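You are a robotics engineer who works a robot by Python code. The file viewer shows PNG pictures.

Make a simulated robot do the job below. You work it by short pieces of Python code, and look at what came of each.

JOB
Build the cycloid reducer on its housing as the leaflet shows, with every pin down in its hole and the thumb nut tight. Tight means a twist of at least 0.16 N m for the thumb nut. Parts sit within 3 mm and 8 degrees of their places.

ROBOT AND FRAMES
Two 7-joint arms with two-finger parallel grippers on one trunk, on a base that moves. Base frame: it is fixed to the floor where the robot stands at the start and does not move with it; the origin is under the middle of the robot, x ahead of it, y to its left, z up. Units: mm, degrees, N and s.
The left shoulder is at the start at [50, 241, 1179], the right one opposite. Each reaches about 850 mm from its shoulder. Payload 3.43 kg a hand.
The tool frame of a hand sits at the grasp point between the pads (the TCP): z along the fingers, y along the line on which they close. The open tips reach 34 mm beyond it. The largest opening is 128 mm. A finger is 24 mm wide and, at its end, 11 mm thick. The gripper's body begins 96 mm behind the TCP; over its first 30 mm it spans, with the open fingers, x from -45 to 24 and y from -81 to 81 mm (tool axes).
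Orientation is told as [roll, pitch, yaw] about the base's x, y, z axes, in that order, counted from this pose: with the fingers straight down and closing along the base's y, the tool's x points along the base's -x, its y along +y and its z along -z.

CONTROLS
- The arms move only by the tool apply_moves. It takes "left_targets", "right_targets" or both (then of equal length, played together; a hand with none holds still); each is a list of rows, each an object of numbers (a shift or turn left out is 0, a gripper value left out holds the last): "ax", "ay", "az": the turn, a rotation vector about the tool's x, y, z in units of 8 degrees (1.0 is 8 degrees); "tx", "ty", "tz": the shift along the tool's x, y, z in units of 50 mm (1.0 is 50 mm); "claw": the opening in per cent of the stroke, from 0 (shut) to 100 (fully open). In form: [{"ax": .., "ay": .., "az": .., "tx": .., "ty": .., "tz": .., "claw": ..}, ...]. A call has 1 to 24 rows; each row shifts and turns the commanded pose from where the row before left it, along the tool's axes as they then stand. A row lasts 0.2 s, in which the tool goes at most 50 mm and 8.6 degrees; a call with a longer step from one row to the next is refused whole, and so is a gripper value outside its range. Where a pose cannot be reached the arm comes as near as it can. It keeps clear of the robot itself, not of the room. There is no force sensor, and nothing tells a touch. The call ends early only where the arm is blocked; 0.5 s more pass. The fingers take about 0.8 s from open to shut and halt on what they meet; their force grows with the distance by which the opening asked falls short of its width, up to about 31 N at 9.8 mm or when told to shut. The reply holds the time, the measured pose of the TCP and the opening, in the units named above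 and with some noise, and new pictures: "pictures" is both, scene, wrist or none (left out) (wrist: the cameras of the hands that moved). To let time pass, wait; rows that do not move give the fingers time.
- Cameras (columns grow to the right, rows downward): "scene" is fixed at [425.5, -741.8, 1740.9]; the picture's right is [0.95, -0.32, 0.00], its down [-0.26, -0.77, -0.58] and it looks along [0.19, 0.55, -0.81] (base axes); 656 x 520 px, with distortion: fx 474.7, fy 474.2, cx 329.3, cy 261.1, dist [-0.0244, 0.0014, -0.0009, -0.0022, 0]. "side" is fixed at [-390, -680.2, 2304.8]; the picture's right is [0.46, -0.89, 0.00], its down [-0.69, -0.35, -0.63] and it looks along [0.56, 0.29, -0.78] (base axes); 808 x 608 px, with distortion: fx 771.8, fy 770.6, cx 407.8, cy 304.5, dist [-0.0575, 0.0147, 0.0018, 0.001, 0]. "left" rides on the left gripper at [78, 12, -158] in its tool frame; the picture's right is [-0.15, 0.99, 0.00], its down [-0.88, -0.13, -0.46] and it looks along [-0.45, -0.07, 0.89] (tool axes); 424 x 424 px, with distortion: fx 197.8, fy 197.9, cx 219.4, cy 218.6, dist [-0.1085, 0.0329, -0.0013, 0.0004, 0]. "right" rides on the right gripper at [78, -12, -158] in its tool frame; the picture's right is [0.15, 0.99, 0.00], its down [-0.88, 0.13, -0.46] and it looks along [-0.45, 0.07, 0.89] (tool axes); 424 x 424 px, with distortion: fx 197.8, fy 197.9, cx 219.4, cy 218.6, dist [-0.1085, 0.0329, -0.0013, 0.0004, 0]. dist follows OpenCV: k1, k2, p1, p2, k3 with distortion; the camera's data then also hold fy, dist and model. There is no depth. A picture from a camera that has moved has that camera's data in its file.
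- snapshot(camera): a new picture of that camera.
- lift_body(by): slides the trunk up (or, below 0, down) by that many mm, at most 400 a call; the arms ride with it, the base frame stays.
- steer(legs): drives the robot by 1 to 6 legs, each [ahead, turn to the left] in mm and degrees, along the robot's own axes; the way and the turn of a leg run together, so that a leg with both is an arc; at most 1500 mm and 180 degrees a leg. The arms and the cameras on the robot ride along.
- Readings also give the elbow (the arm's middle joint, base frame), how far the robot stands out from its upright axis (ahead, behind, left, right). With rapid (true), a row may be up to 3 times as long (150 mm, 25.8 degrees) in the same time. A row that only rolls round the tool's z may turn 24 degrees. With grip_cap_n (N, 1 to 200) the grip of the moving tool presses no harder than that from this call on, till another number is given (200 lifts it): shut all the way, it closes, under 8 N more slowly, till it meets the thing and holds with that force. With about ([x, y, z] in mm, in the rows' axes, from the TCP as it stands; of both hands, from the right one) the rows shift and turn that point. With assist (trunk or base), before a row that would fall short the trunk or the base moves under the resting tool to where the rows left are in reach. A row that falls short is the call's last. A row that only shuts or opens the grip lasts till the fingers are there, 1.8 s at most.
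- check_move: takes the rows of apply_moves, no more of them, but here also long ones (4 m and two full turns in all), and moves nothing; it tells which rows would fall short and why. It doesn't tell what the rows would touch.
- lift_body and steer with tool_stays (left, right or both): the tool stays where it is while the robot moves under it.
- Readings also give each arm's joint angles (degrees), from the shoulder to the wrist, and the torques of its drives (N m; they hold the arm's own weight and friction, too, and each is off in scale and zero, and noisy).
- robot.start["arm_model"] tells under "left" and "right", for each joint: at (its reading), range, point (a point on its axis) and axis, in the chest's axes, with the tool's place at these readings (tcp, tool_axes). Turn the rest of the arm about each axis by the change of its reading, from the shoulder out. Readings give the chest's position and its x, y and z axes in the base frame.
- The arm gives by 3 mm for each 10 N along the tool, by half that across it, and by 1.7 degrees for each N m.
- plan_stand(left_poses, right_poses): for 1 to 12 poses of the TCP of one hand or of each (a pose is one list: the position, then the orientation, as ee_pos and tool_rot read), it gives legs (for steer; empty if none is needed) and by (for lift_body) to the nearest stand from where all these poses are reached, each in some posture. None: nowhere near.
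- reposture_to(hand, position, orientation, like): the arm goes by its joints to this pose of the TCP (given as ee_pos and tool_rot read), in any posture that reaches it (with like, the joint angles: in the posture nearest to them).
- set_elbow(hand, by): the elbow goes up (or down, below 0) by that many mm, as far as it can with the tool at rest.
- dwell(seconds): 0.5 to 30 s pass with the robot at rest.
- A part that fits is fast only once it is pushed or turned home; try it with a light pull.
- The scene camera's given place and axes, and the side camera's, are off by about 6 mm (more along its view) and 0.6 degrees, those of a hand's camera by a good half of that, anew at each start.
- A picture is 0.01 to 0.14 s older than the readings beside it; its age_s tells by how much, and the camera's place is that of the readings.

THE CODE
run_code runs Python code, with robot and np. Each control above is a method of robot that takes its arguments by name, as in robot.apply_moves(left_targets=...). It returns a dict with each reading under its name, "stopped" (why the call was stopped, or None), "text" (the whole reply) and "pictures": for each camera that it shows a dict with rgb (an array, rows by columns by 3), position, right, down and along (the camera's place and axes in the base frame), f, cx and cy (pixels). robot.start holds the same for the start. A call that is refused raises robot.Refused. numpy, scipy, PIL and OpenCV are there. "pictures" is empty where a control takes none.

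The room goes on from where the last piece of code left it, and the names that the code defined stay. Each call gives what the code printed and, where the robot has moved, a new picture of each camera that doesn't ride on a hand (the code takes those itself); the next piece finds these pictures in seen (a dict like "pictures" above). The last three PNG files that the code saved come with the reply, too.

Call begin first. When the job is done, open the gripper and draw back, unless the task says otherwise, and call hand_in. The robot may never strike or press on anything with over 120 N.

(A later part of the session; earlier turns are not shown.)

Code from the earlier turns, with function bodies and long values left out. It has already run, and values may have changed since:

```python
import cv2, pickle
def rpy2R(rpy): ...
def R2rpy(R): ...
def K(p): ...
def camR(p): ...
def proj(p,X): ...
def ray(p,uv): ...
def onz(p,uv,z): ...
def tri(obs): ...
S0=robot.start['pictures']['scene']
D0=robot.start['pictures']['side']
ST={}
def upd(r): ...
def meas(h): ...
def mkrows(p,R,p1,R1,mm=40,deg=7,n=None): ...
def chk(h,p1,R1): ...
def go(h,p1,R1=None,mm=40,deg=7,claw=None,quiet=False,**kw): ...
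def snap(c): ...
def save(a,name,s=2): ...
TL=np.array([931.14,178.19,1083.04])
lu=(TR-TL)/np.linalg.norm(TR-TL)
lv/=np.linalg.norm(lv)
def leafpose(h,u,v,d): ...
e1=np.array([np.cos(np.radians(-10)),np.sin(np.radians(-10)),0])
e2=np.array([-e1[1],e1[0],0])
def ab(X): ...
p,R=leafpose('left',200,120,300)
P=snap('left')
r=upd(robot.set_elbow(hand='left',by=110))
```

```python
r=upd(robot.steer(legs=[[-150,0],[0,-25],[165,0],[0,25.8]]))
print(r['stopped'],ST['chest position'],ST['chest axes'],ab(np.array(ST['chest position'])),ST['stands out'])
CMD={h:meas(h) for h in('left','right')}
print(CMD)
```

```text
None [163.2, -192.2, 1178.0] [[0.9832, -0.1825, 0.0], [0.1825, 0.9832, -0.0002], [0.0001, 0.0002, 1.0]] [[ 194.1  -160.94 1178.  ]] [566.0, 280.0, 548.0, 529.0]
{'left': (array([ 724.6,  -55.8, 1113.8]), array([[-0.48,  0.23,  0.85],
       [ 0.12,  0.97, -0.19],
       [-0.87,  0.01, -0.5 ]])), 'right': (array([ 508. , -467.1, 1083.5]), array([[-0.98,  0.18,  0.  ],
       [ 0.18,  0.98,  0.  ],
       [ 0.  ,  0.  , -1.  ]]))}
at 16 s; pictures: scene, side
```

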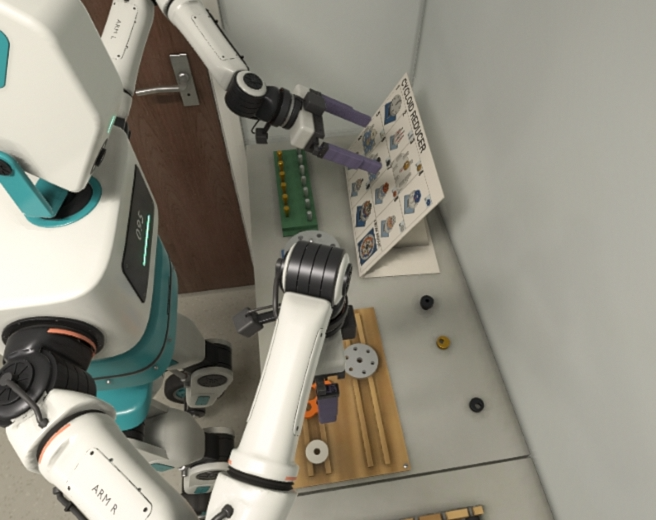

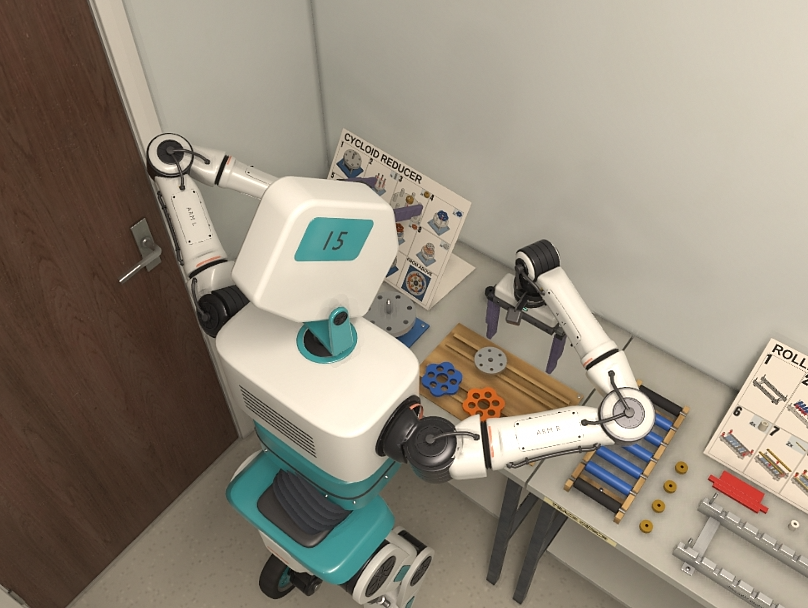

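```python
def snapn(c,n=4):
    ps=[snap(c) for i in range(n)]
    p=dict(ps[-1]); p['rgb']=np.mean([q['rgb'].astype(np.float32) for q in ps],0)
    p['position']=np.mean([q['position'] for q in ps],0)
    for k in('right','down','along'): p[k]=np.mean([q[k] for q in ps],0)
    return p
def rect(p,o,u,v,W,H,s):
    gu,gv=np.meshgrid((np.arange(int(W*s))+.5)/s,(np.arange(int(H*s))+.5)/s)
    X=o+gu[...,None]*u+gv[...,None]*v
    uv=proj(p,X.reshape(-1,3)).reshape(gu.shape+(2,)).astype(np.float32)
    return cv2.remap(p['rgb'].astype(np.float32),uv[...,0],uv[...,1],cv2.INTER_CUBIC)
def sharp(a,sig=1.0,k=1.2):
    a=a.astype(np.float32); return a+k*(a-cv2.GaussianBlur(a,(0,0),sig))
def shp(p,sig=1.0,k=1.2):
    q=dict(p); q['rgb']=sharp(p['rgb'],sig,k); return q
LP={}
for name,u,v in [('tr',270,75),('br',290,190),('bl',120,190)]:
    p,R=leafpose('left',u,v,235); t=chk('left',p,R); print(t)
    if 'every row' not in t: break
    go('left',p,R); print(ST['stands out'],ST['left_elbow'])
    LP[name]=snapn('left',5)
    u0=max(0,u-140); v0=max(0,v-80)
    save(rect(shp(LP[name]),TL+lu*u0+lv*v0,lu,lv,270,190,5),name+'.png',1)
```

```text
every row is in reach
left at [ 799.   -79.4 1121.7] [1.4, -60.2, -15.0] err [-0.7   0.81  1.02] rot err [0.17 0.25 0.11] open 127.8
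[643.0, 280.0, 536.0, 529.0] [460.0, 226.0, 1314.8]
every row is in reach
left at [ 740.7  -83.3 1021. ] [1.4, -60.5, -14.9] err [0.54 1.72 0.6 ] rot err [ 0.1  -0.04  0.22] open 127.8
[587.0, 280.0, 552.0, 528.0] [480.9, 240.6, 1237.2]
every row is in reach
left at [ 782.1   79.5 1021.5] [1.2, -60.5, -15.1] err [ 1.12 -0.5  -0.64] rot err [ 0.   -0.01 -0.16] open 127.8
[598.0, 280.0, 611.0, 529.0] [360.8, 329.0, 1186.6]
at 19 s; pictures: scene, side, tr.png, br.png, bl.png
```

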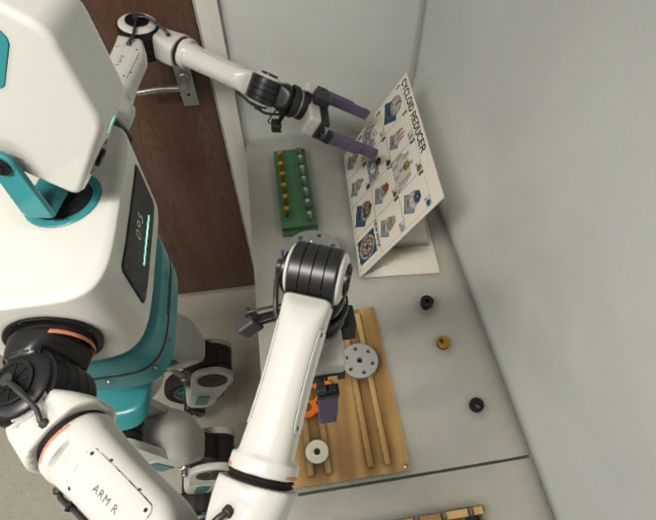

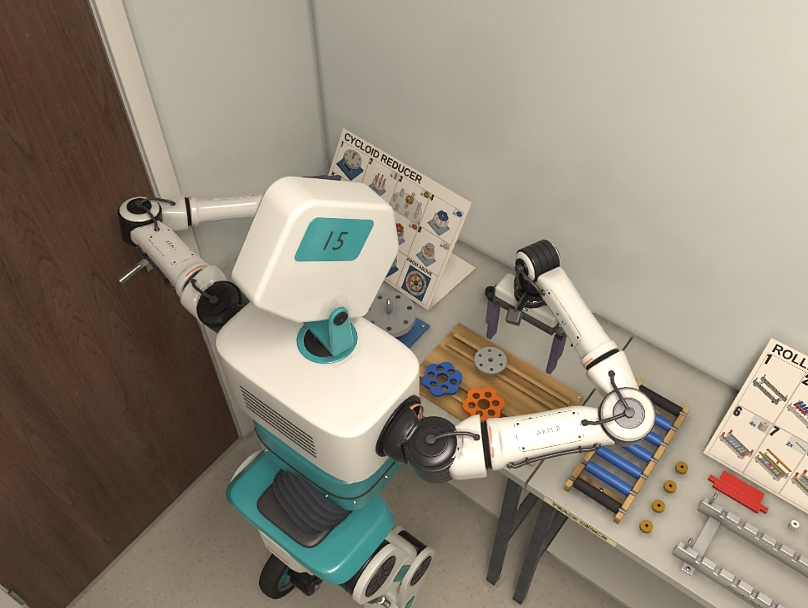

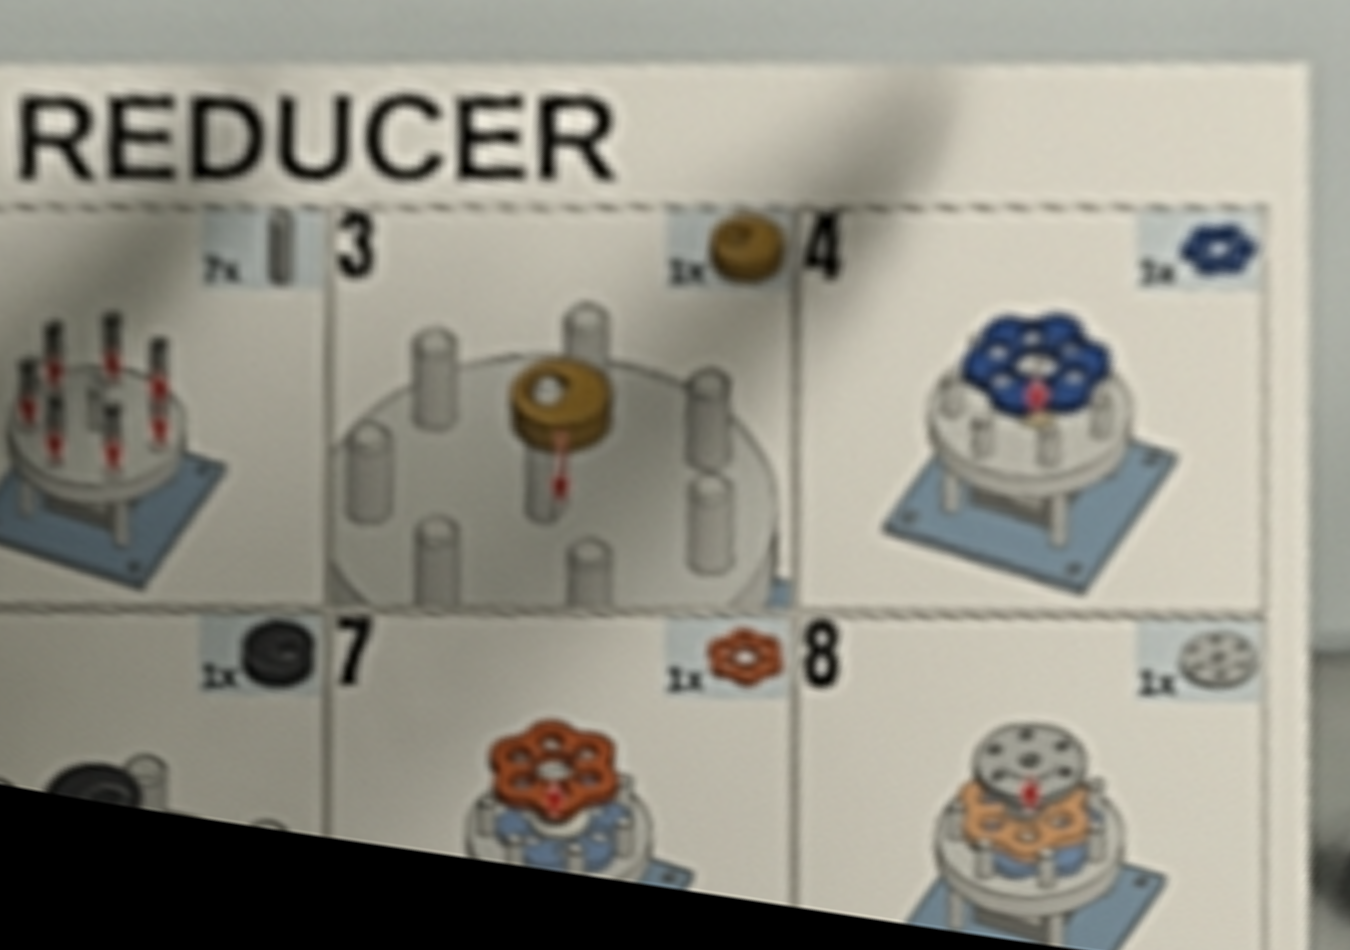

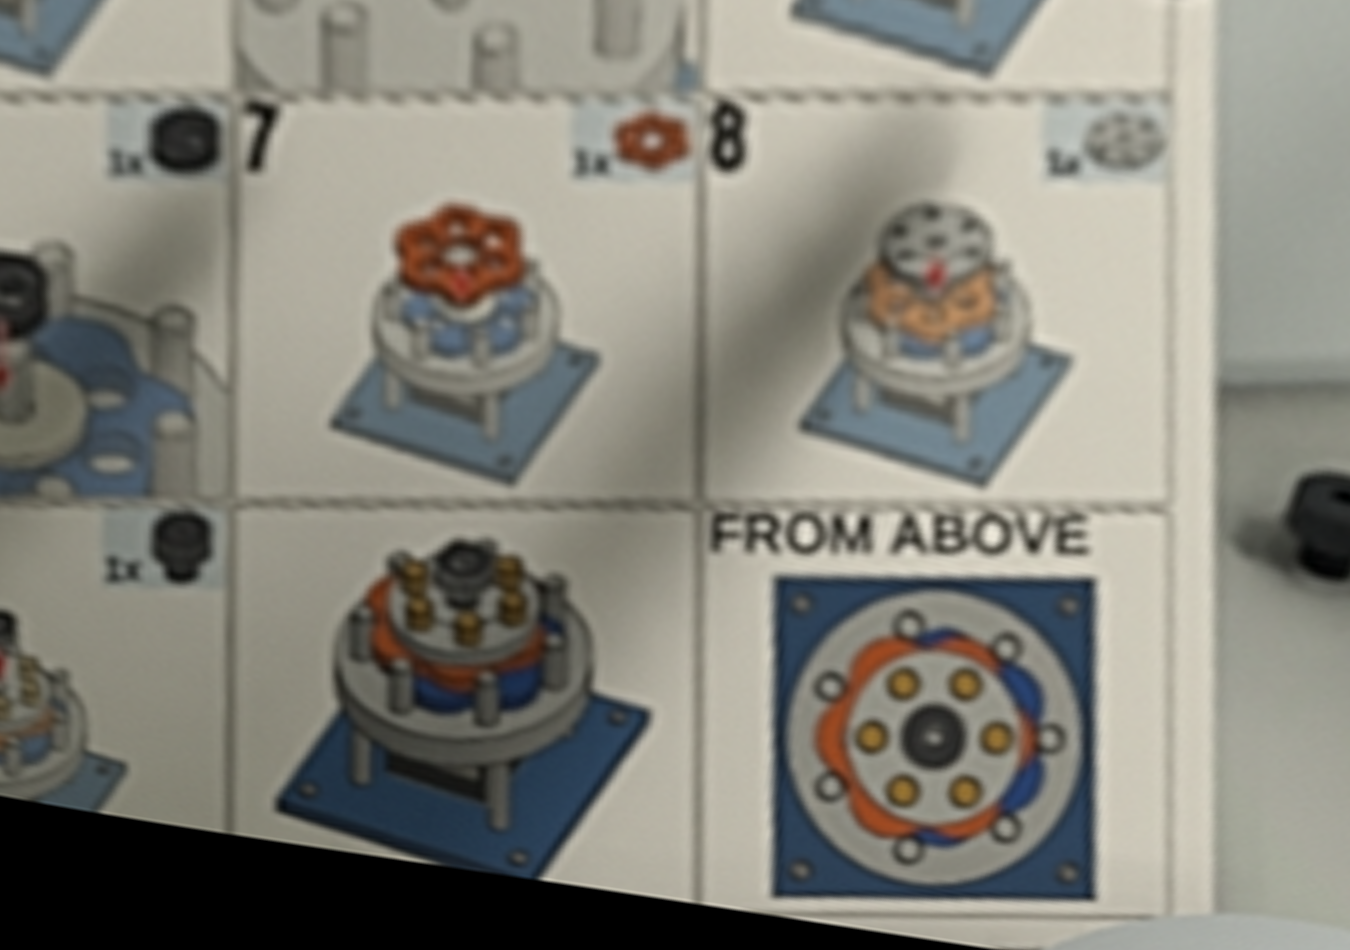

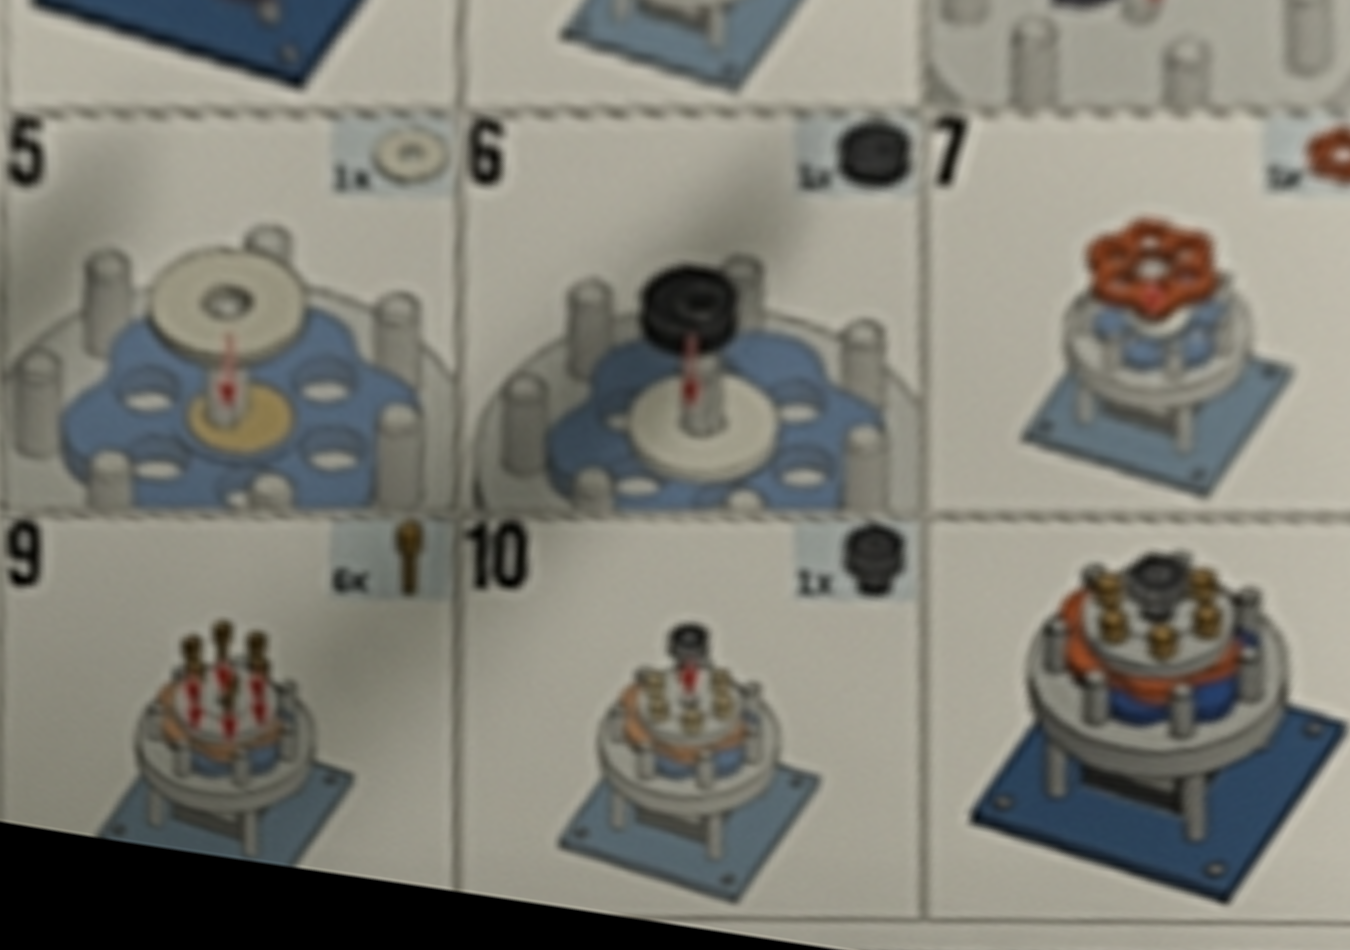

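```python
def Rz(yaw,pitch=0,roll=0): return rpy2R([roll,pitch,yaw])
def W(a,b,z): return a*e1+b*e2+np.array([0,0,z])
p,R=leafpose('left',200,150,280); go('left',p,R)
print(chk('left',W(640,-10,1030),Rz(-10)))
go('left',W(640,-10,1030),Rz(-10)); print(ST['stands out'],ST['left_elbow'],ST['left_joint angles'])
ps=[snap('left') for i in range(8)]
print(np.array([np.r_[q['position'],q['along']*100,q['right']*100] for q in ps]))
for i in range(6):
    r=upd(robot.dwell(seconds=0.5)); print(r['left_ee_pos'],r['left_tool_rot'],r['chest position'],r['left_joint angles'],r['left_joint torques'])
save(ps[-1],'a.png',3)
```

```text
left at [ 742.6    5.1 1078.5] [1.6, -60.3, -15.0] err [-0.14 -1.35  0.2 ] rot err [0.24 0.13 0.29] open 127.8
every row is in reach
left at [ 627.8 -122.1 1030.7] [0.1, -0.1, -10.1] err [-0.74 -1.12  0.7 ] rot err [ 0.08 -0.12 -0.1 ] open 127.8
[490.0, 280.0, 477.0, 529.0] [518.3, 159.6, 1289.9] [117.0, 36.3, -108.3, 102.6, -69.4, 84.0, -117.8]
[[ 554.8   -97.   1187.9    43.57  -14.38  -88.85   31.8    94.81    0.26]
 [ 554.8   -97.   1187.9    43.57  -14.38  -88.85   31.8    94.81    0.26]
 [ 554.8   -97.   1187.9    43.57  -14.38  -88.85   31.8    94.81    0.26]
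 [ 554.8   -97.   1187.9    43.57  -14.38  -88.85   31.8    94.81    0.26]
 [ 554.8   -97.   1187.9    43.57  -14.38  -88.85   31.8    94.81    0.26]
 [ 554.8   -97.   1187.9    43.57  -14.38  -88.85   31.8    94.81    0.26]
 [ 554.8   -97.   1187.9    43.57  -14.38  -88.85   31.8    94.81    0.26]
 [ 554.8   -97.   1187.9    43.57  -14.38  -88.85   31.8    94.81    0.26]]
[628.2, -122.0, 1030.8] [0.0, -0.3, -10.0] [162.5, -192.4, 1177.3] [117.0, 36.4, -108.3, 102.7, -69.5, 83.9, -117.8] [13.44, 0.81, 7.52, -1.73, 0.27, 0.04, 0.11]
[628.3, -122.0, 1030.8] [0.0, -0.3, -10.0] [162.5, -192.5, 1177.3] [117.1, 36.4, -108.3, 102.7, -69.5, 83.9, -117.8] [12.99, 0.62, 7.4, -1.81, 0.34, 0.11, 0.12]
[628.3, -121.9, 1030.7] [0.0, -0.3, -10.0] [162.5, -192.5, 1177.3] [117.1, 36.4, -108.3, 102.7, -69.5, 83.9, -117.8] [13.08, 0.46, 7.46, -1.91, 0.3, 0.11, 0.1]
[628.3, -121.9, 1030.7] [0.0, -0.3, -10.0] [162.5, -192.5, 1177.3] [117.1, 36.4, -108.3, 102.7, -69.5, 83.9, -117.8] [13.16, 0.37, 7.48, -2.15, 0.33, 0.1, 0.09]
[628.3, -122.0, 1030.7] [0.0, -0.3, -10.0] [162.5, -192.5, 1177.3] [117.1, 36.4, -108.3, 102.7, -69.5, 83.9, -117.8] [12.9, 0.06, 7.5, -1.78, 0.32, 0.11, 0.19]
[628.3, -122.0, 1030.7] [0.0, -0.3, -10.0] [162.5, -192.5, 1177.3] [117.1, 36.4, -108.3, 102.7, -69.5, 83.9, -117.8] [13.32, 0.32, 7.33, -2.04, 0.34, 0.12, 0.11]
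at 25 s; pictures: scene, side, a.png
```

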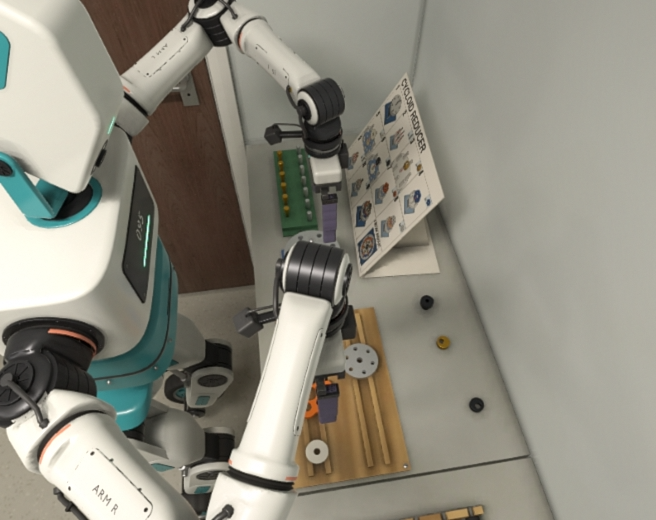

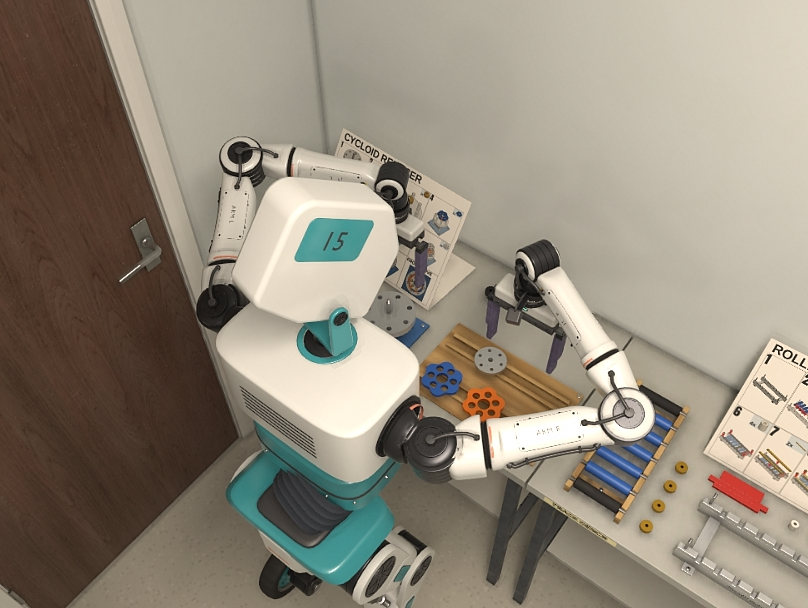

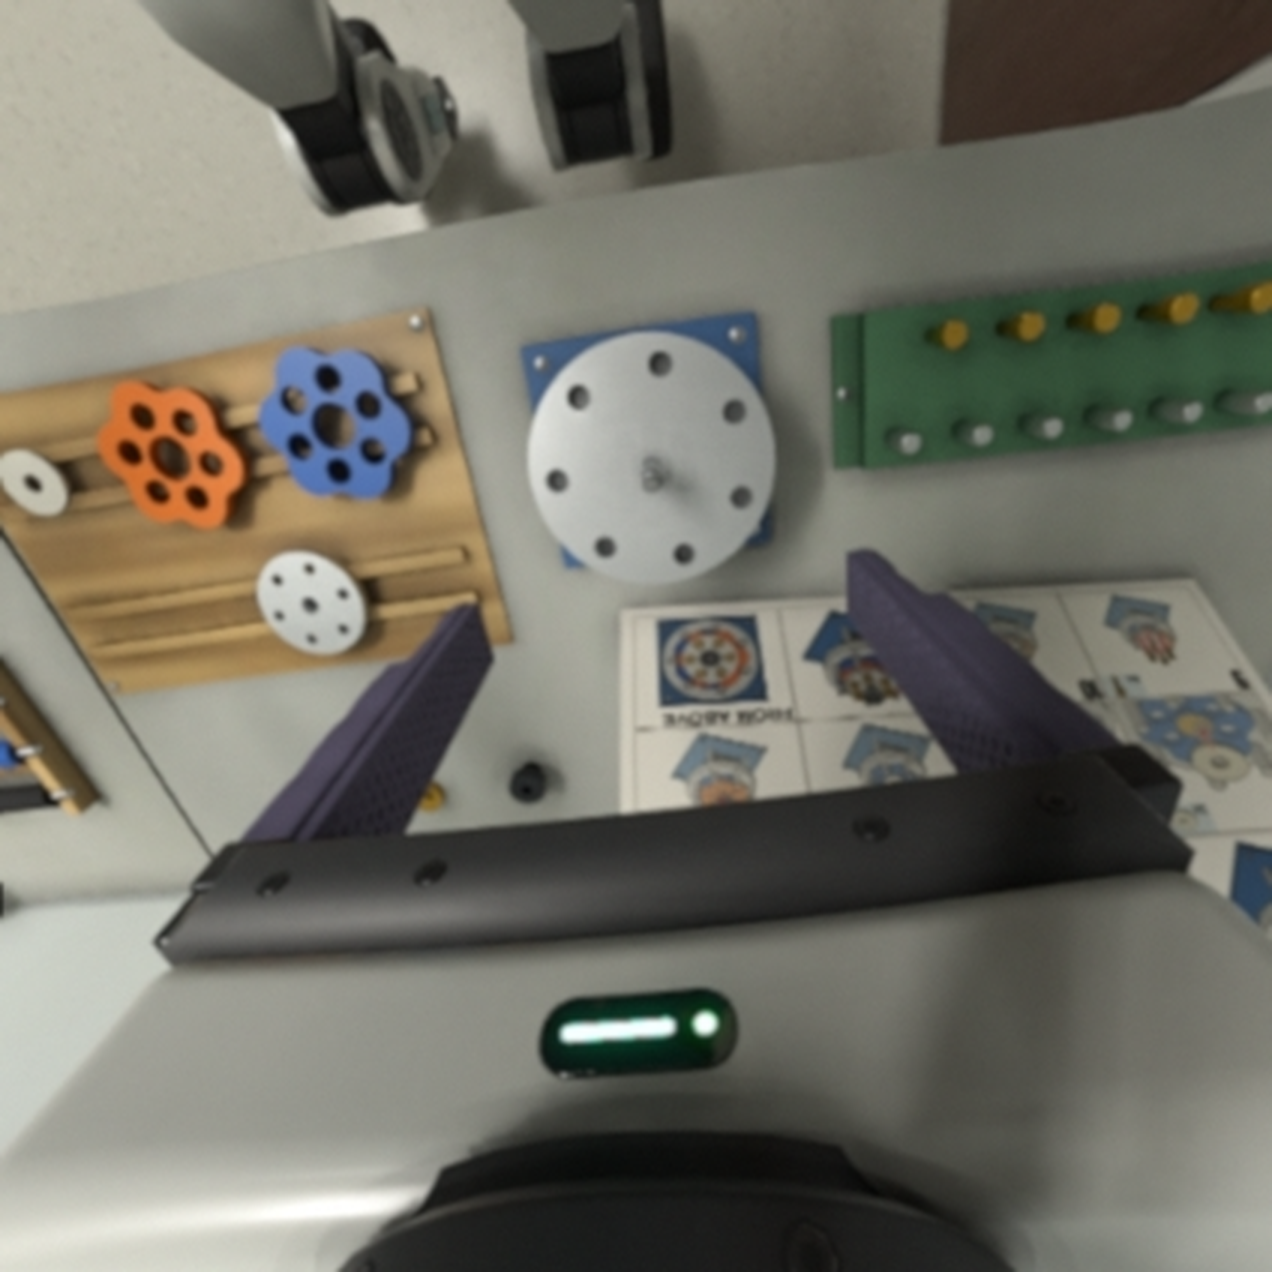

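```python
r=upd(robot.steer(legs=[[62,0]]))
print(r['stopped'],ST['chest position'],ST['chest axes'],ab(np.array(ST['chest position'])),ST['stands out'])
CMD={h:meas(h) for h in('left','right')}
for nm,X in [('blk',(800,-538,840)),('brass',(797,-396,840)),('nut',(801,-301,850)),('hous',(580,-120,930))]:
    print(nm,chk('right',X,Rz(-10)))
print(chk('left',(670,255,880),Rz(-10)))
```

```text
None [223.9, -204.2, 1177.4] [[0.9833, -0.1822, -0.0005], [0.1822, 0.9833, 0.0], [0.0005, -0.0001, 1.0]] [[ 255.96 -162.22 1177.4 ]] [490.0, 280.0, 477.0, 529.0]
blk every row is in reach
brass every row is in reach
nut every row is in reach
hous right hand would fall short: row 8 (row 8: the arm would meet the other arm; short by 28.0 mm and 0.0 degrees; the last pose is in reach with the trunk moved by 50.0 mm; with assist the robot looks for a place from which the rows are in reach)
every row is in reach
at 26 s; pictures: scene, side
```

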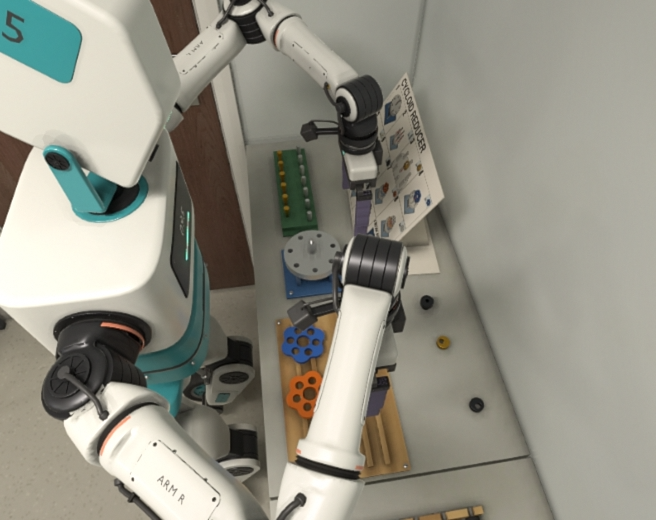

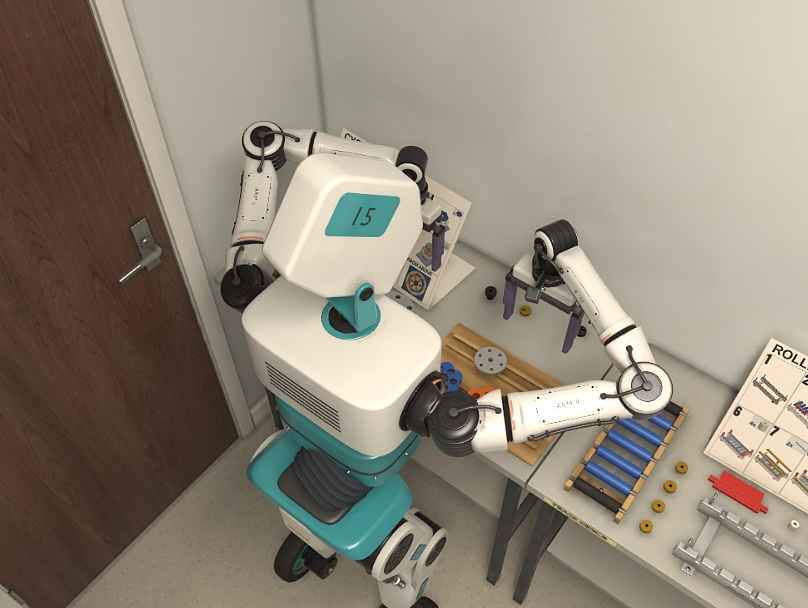

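```python
Pa=ps[-1]
go('left',W(600,-10,1010),Rz(-10))
Pb=snap('left'); save(Pb['rgb'][60:260,120:320],'a.png',5)
save(seen['scene']['rgb'][215:305,270:360],'b.png',10)
```

```text
left at [ 588.8 -114.6 1009.2] [0.0, -0.3, -9.9] err [-0.35 -0.56 -0.8 ] rot err [-0.05 -0.3   0.1 ] open 127.8
at 28 s; pictures: scene, side, a.png, b.png
```

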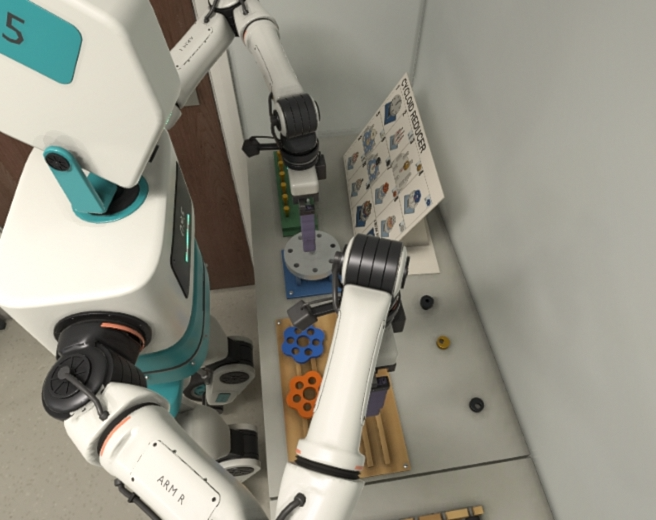

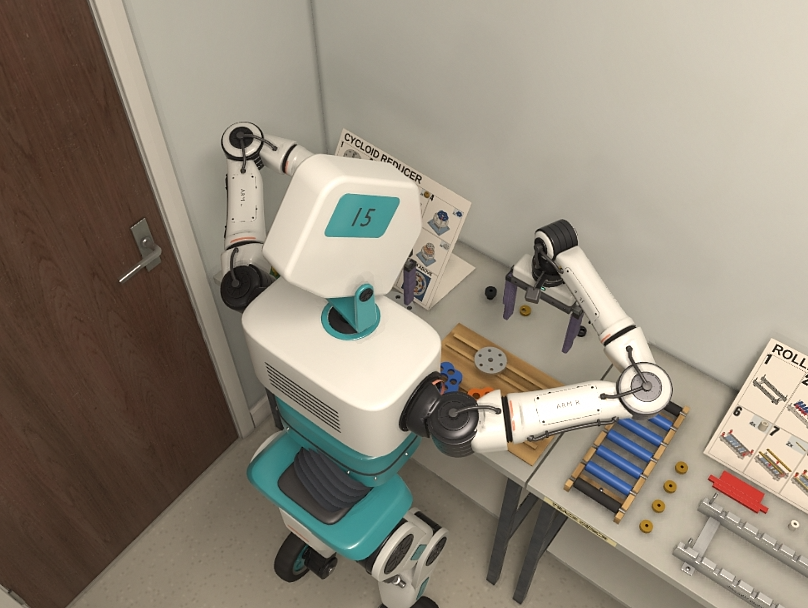

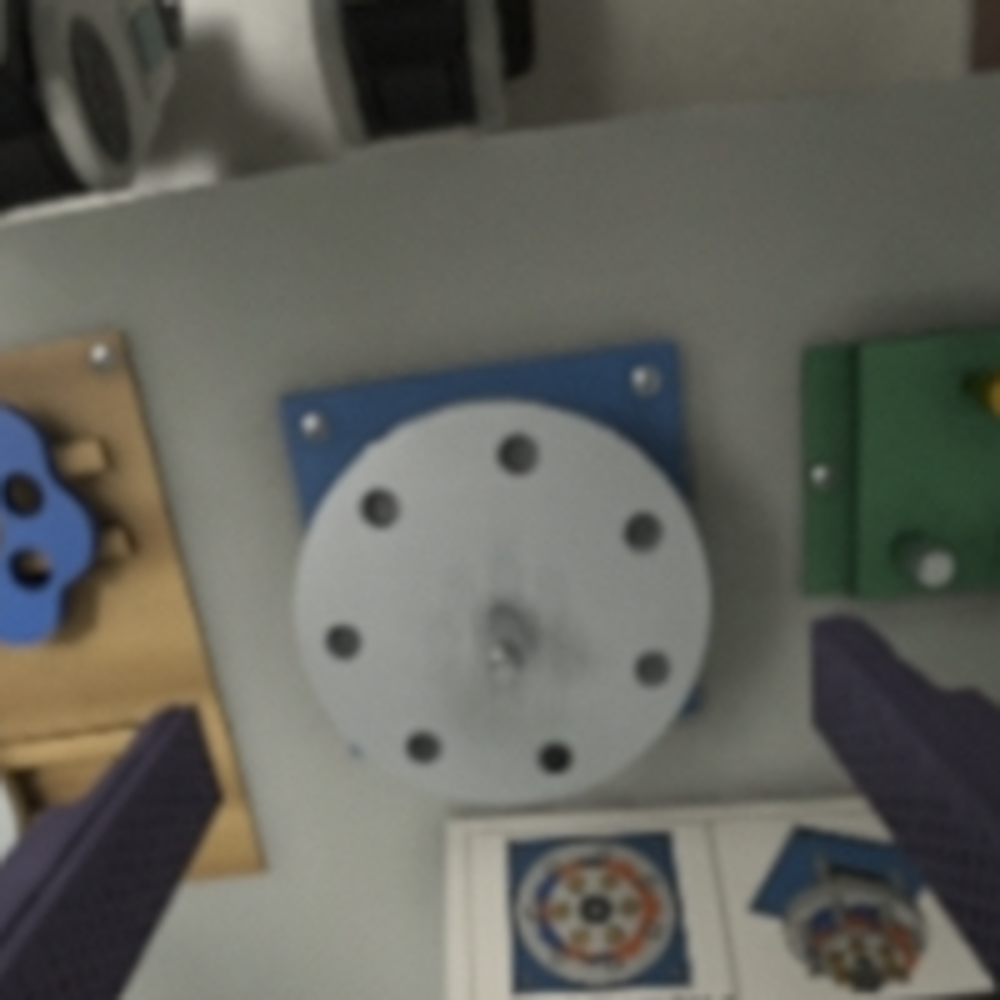

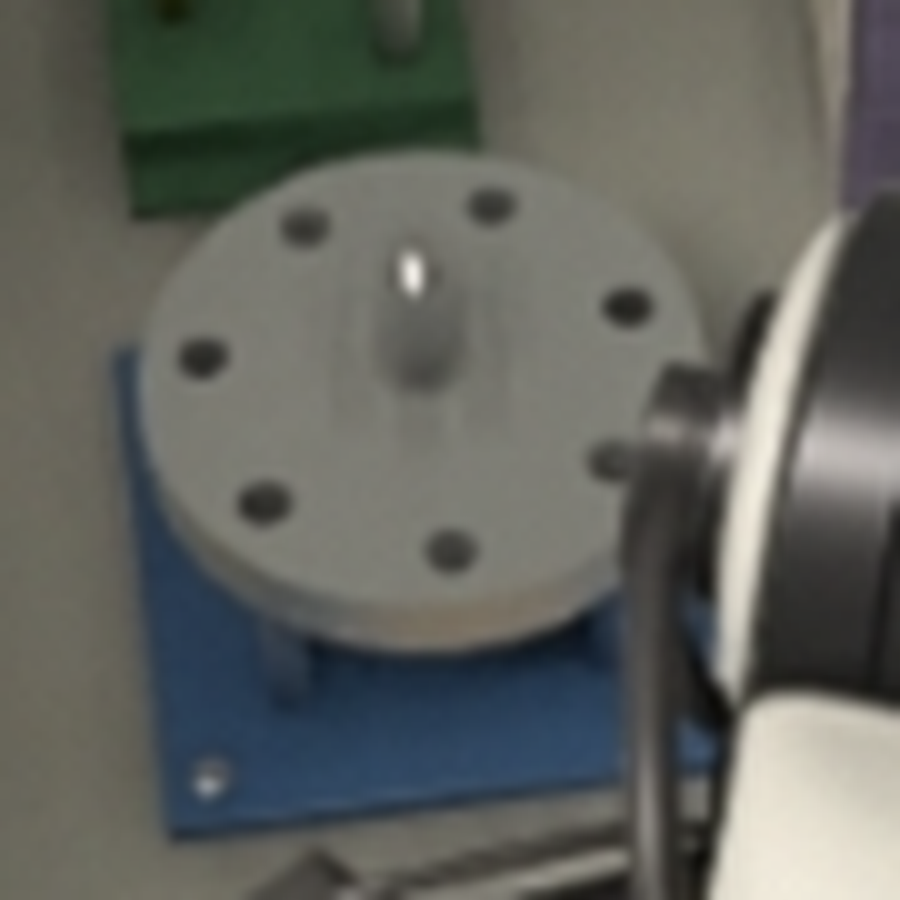

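```python
def un(uv,s,x0=0,y0=0): return np.array(uv,float)/s-0.5+np.array([x0,y0])
hb=[un(q,5,120,60) for q in [(518,454),(643,531),(652,668),(555,757),(423,747),(342,641),(380,507)]]
ha=[un(q,3) for q in [(659,363),(734,411),(741,497),(683,553),(605,546),(557,480),(578,396)]]
hs=[un(q,10,270,215) for q in [(203,358),(305,227),(491,205),(626,307),(612,461),(451,550),(264,503)]]
H=[]
for a,b,c in zip(ha,hb,hs):
    X,e=tri([(Pa,a),(Pb,b),(S0,c)]); H.append(X); print(X,e)
H=np.array(H); Hc=H.mean(0); print(Hc,ab(Hc),np.linalg.norm(H-Hc,axis=1),np.degrees(np.arctan2(*(H-Hc)[:,1::-1].T)))
print('shaft top',tri([(Pb,un((503,668),5,120,60)),(S0,un((410,250),10,270,215))]))
print('pin',tri([(Pb,un((934,568),5,120,60)),(S0,un((208,463),3,240,60))]))
```

```text
[553.35 -97.07 879.41] [array([-0.7, -2.6]), array([-0. , -1.1]), array([ 2.1, -0.4])]
[585.06 -69.77 882.51] [array([-0.8, -2.5]), array([ 0.1, -0.5]), array([ 1.8, -0.5])]
[626.33 -78.   884.02] [array([-0.8, -2.1]), array([0.2, 0.1]), array([ 1.2, -0.5])]
[ 646.27 -114.87  882.25] [array([-0.6, -1.8]), array([0. , 0.2]), array([ 1. , -0.5])]
[ 630.15 -153.47  880.  ] [array([-0.8, -1.6]), array([ 0.1, -0.2]), array([ 1.2, -0.6])]
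[ 589.48 -164.61  878.68] [array([-0.9, -1.9]), array([ 0.1, -0.4]), array([ 1.5, -0.5])]
[ 555.02 -139.2   878.02] [array([-0.7, -2.3]), array([-0.1, -1. ]), array([ 2. , -0.5])]
[ 597.95 -116.71  880.7 ] [[609.13 -11.11 880.7 ]] [48.75 48.71 48.12 48.38 48.87 48.68 48.54] [ 156.24  105.35   53.75    2.18  -48.78 -100.03 -152.36]
shaft top (array([ 594.98, -116.46,  925.85]), [array([-0.8, -1.6]), array([ 0.8, -0.6])])
pin (array([630.34,  18.05, 854.24]), [array([-0.9, -1.4]), array([ 0.8, -0.7])])
at 28 s; pictures: none, as the robot has not moved
```

```python
VIEWS={'left':[],'right':[]}
def view(h,n=3,store=True,dw=True):
    if dw: upd(robot.dwell(seconds=0.5))
    p=snapn(h,n)
    p['hand']=h; p['cmd']=(CMD[h][0].copy(),CMD[h][1].copy()); p['meas']=meas(h); p['q']=np.array(ST[h+'_joint angles']); p['open']=ST[h+'_opening']
    p['chest']=(np.array(ST['chest position']),np.array(ST['chest axes'])); p['raw']=(p['position'].copy(),camR(p))
    if store: VIEWS[h].append(p)
    return p
def safe_go(h,p,R,**kw):
    t=chk(h,p,R)
    if 'every row' not in t: print('skip',ab(np.array(p)),t); return False
    r=go(h,p,R,**kw); return not r['stopped']
poses=[(610,-10,1000,-10,0,0),(650,-10,980,-10,0,0),(660,-60,1000,-10,10,0),(620,40,1000,-10,-12,0),(640,10,1000,20,0,0),(620,20,985,50,0,0),(600,30,990,80,0,0),(620,0,1020,50,0,12),(640,-20,1040,-10,0,-12),(640,-40,990,-40,0,0),(620,-50,985,-65,0,0),(660,0,980,-30,8,10),(680,60,1000,-10,0,0),(640,140,980,-10,0,0),(640,220,960,-10,0,0),(630,120,960,15,0,0),(640,60,980,-10,0,10)]
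for a,b,z,yaw,pit,rol in poses:
    if safe_go('left',W(a,b,z),Rz(yaw,pit,rol),quiet=True):
        v=view('left'); print(len(VIEWS['left'])-1,v['meas'][0]-v['cmd'][0],v['q'],ST['stands out'],ST['chest position'])
def sheet(vs,name,cols=5,crop=(slice(0,270),slice(0,424)),s=1):
    ims=[v['rgb'][crop] if isinstance(v,dict) else v for v in vs]
    while len(ims)%cols: ims.append(ims[0]*0)
    save(np.vstack([np.hstack(ims[i:i+cols]) for i in range(0,len(ims),cols)]),name,s)
sheet(VIEWS['left'],'a.png',4)
```

```text
0 [-0.5  -0.13 -1.  ] [ 118.3   42.9 -109.3  124.4  -72.6   79.4 -103.1] [434.0, 280.0, 505.0, 529.0] [223.3, -204.2, 1176.2]
1 [ 0.71  1.32 -0.1 ] [ 114.6   40.3 -111.2  116.2  -75.3   77.9 -108.7] [439.0, 280.0, 494.0, 529.0] [224.6, -204.3, 1177.8]
2 [0.85 1.1  1.8 ] [ 111.5   29.2 -106.7  100.9  -63.3   84.7 -113.1] [494.0, 280.0, 441.0, 529.0] [224.6, -204.3, 1177.8]
3 [-0.13  1.57  1.4 ] [ 121.9   56.  -112.   134.7  -85.6   78.5 -103.4] [434.0, 280.0, 553.0, 529.0] [223.7, -204.4, 1176.7]
4 [-0.91 -0.81 -0.3 ] [ 118.7   44.5 -111.7  119.1  -72.7   80.   -80.4] [435.0, 280.0, 512.0, 529.0] [223.6, -204.3, 1177.1]
5 [0.15 0.17 1.  ] [ 121.3   46.7 -116.6  124.3  -74.    76.4  -48.7] [440.0, 280.0, 523.0, 529.0] [223.4, -204.0, 1178.4]
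6 [-0.29 -0.26  0.5 ] [ 125.3   49.6 -119.   129.2  -73.3   75.9  -17.7] [434.0, 280.0, 534.0, 529.0] [223.4, -204.0, 1178.7]
7 [-0.78  1.36  0.4 ] [ 120.1   36.3 -112.1  111.9  -61.2   88.1  -51.8] [456.0, 280.0, 477.0, 529.0] [224.1, -203.9, 1177.9]
8 [-0.5   2.03  1.1 ] [ 114.3   49.5 -100.   118.4  -67.9   79.1 -112.4] [434.0, 280.0, 527.0, 529.0] [223.9, -204.4, 1177.5]
9 [-0.63 -0.77  0.1 ] [ 109.7   36.6 -103.2  116.5  -76.4   82.1 -132.2] [435.0, 280.0, 474.0, 529.0] [223.9, -204.1, 1178.5]
10 [ 0.1  1.  -0.7] [ 108.7   36.  -101.5  120.   -77.2   82.3 -152.9] [437.0, 280.0, 470.0, 529.0] [225.0, -204.6, 1176.9]
11 [-1.47  0.21  0.5 ] [ 111.    32.1 -108.7  108.1  -75.2   90.7 -128.8] [463.0, 280.0, 455.0, 529.0] [223.4, -204.4, 1174.8]
12 [-0.09  1.09  0.8 ] [ 114.1   50.8 -108.3  111.7  -75.9   85.1 -121.9] [467.0, 280.0, 537.0, 529.0] [224.8, -203.5, 1177.3]
13 [-0.79 -0.94 -0.3 ] [ 115.4   68.1 -111.7  120.2  -81.1   87.  -129.8] [434.0, 280.0, 589.0, 529.0] [223.8, -203.2, 1177.9]
14 [-0.28 -1.02 -1.1 ] [ 113.    79.1 -112.1  115.3  -86.    88.5 -144.5] [434.0, 280.0, 606.0, 529.0] [223.8, -203.2, 1177.9]
15 [-0.17  2.22  0.4 ] [ 114.3   66.8 -113.7  123.4  -82.6   83.7 -100.2] [434.0, 280.0, 586.0, 528.0] [223.5, -203.7, 1174.7]
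16 [-1.    0.75  0.  ] [ 113.6   47.  -110.   120.3  -80.7   89.6 -109.9] [434.0, 280.0, 522.0, 528.0] [223.5, -203.7, 1174.7]
at 57 s; pictures: scene, side, a.png
```

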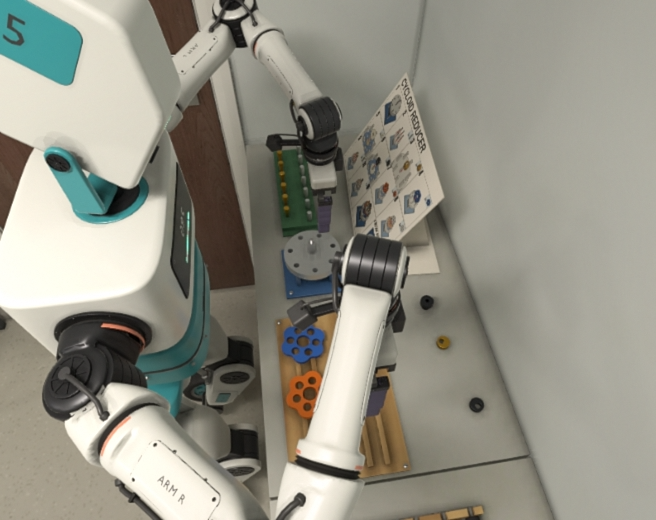

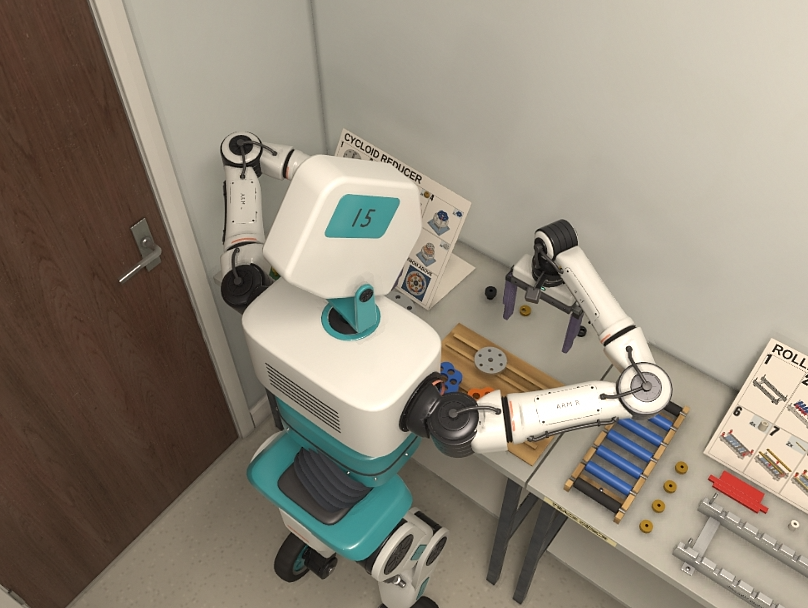

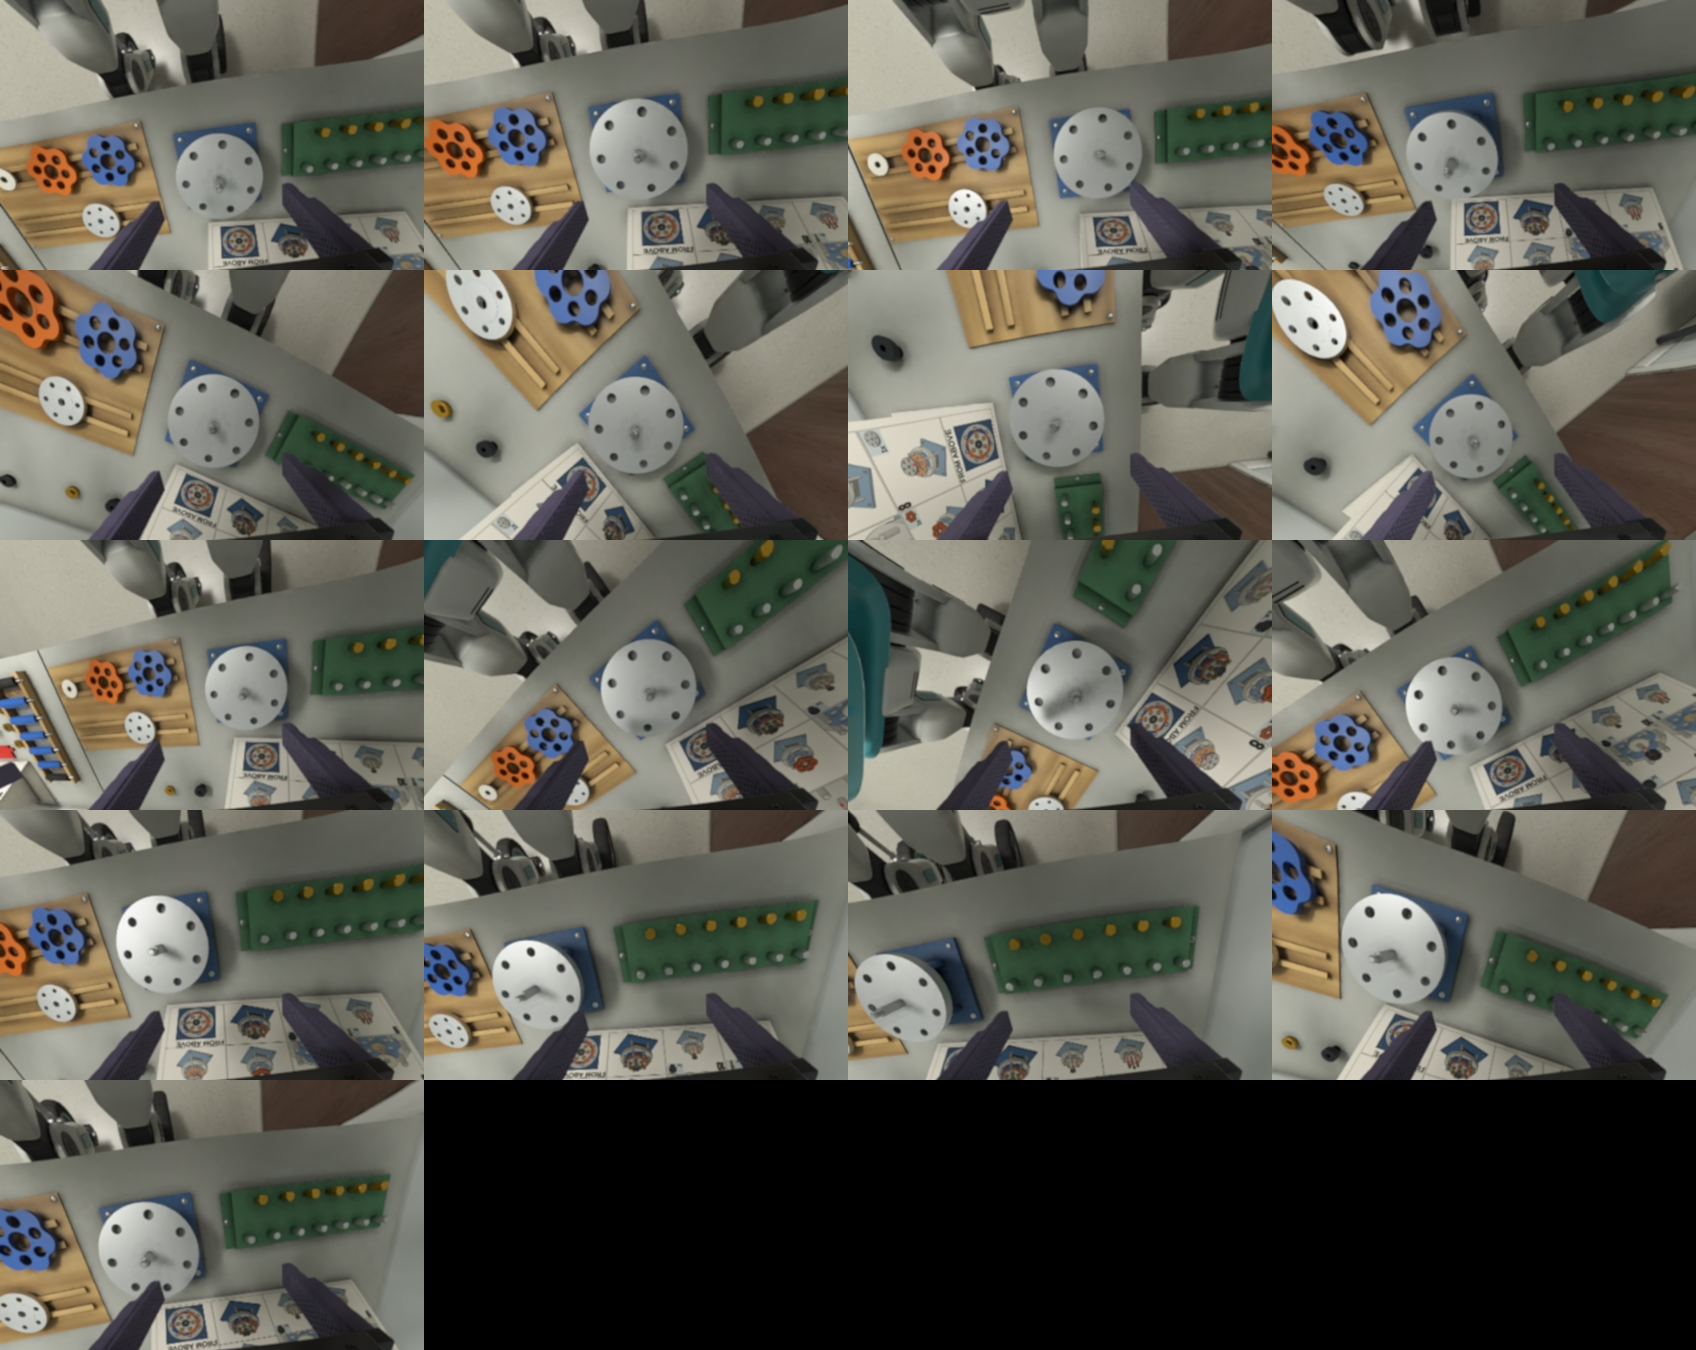

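```python
EX=np.array([1.,0,0]);EY=np.array([0,1.,0]);EZ=np.array([0,0,1.])
def top(p,cx,cy,z,half,s,grid=None,gain=1):
    # map: right = +x, up = +y
    hx,hy=(half,half) if np.isscalar(half) else half
    im=rect(p,np.array([cx-hx,cy+hy,z]),EX,-EY,2*hx,2*hy,s)*gain
    im=np.ascontiguousarray(np.clip(im,0,255).astype(np.uint8))
    if grid:
        for x in np.arange(np.ceil((cx-hx)/grid)*grid,cx+hx,grid):
            u=int((x-cx+hx)*s); cv2.line(im,(u,0),(u,8),(255,255,0),1); cv2.putText(im,str(int(x)),(u-12,20),0,0.4,(255,255,0),1)
        for y in np.arange(np.ceil((cy-hy)/grid)*grid,cy+hy,grid):
            v=int((cy+hy-y)*s); cv2.line(im,(0,v),(8,v),(255,255,0),1); cv2.putText(im,str(int(y)),(10,v+4),0,0.4,(255,255,0),1)
    return im
V=VIEWS['left']
save(np.hstack([top(V[i],570,-410,815,(120,170),3,20) for i in (2,4)]),'a.png',1)
save(np.hstack([top(V[i],630,130,855,(70,160),4,20) for i in (13,14,15)]),'b.png',1)
sheet([top(v,598,-117,880,70,2.5) for v in V],'c.png',5)
```

```text
at 57 s; pictures: a.png, b.png, c.png
```

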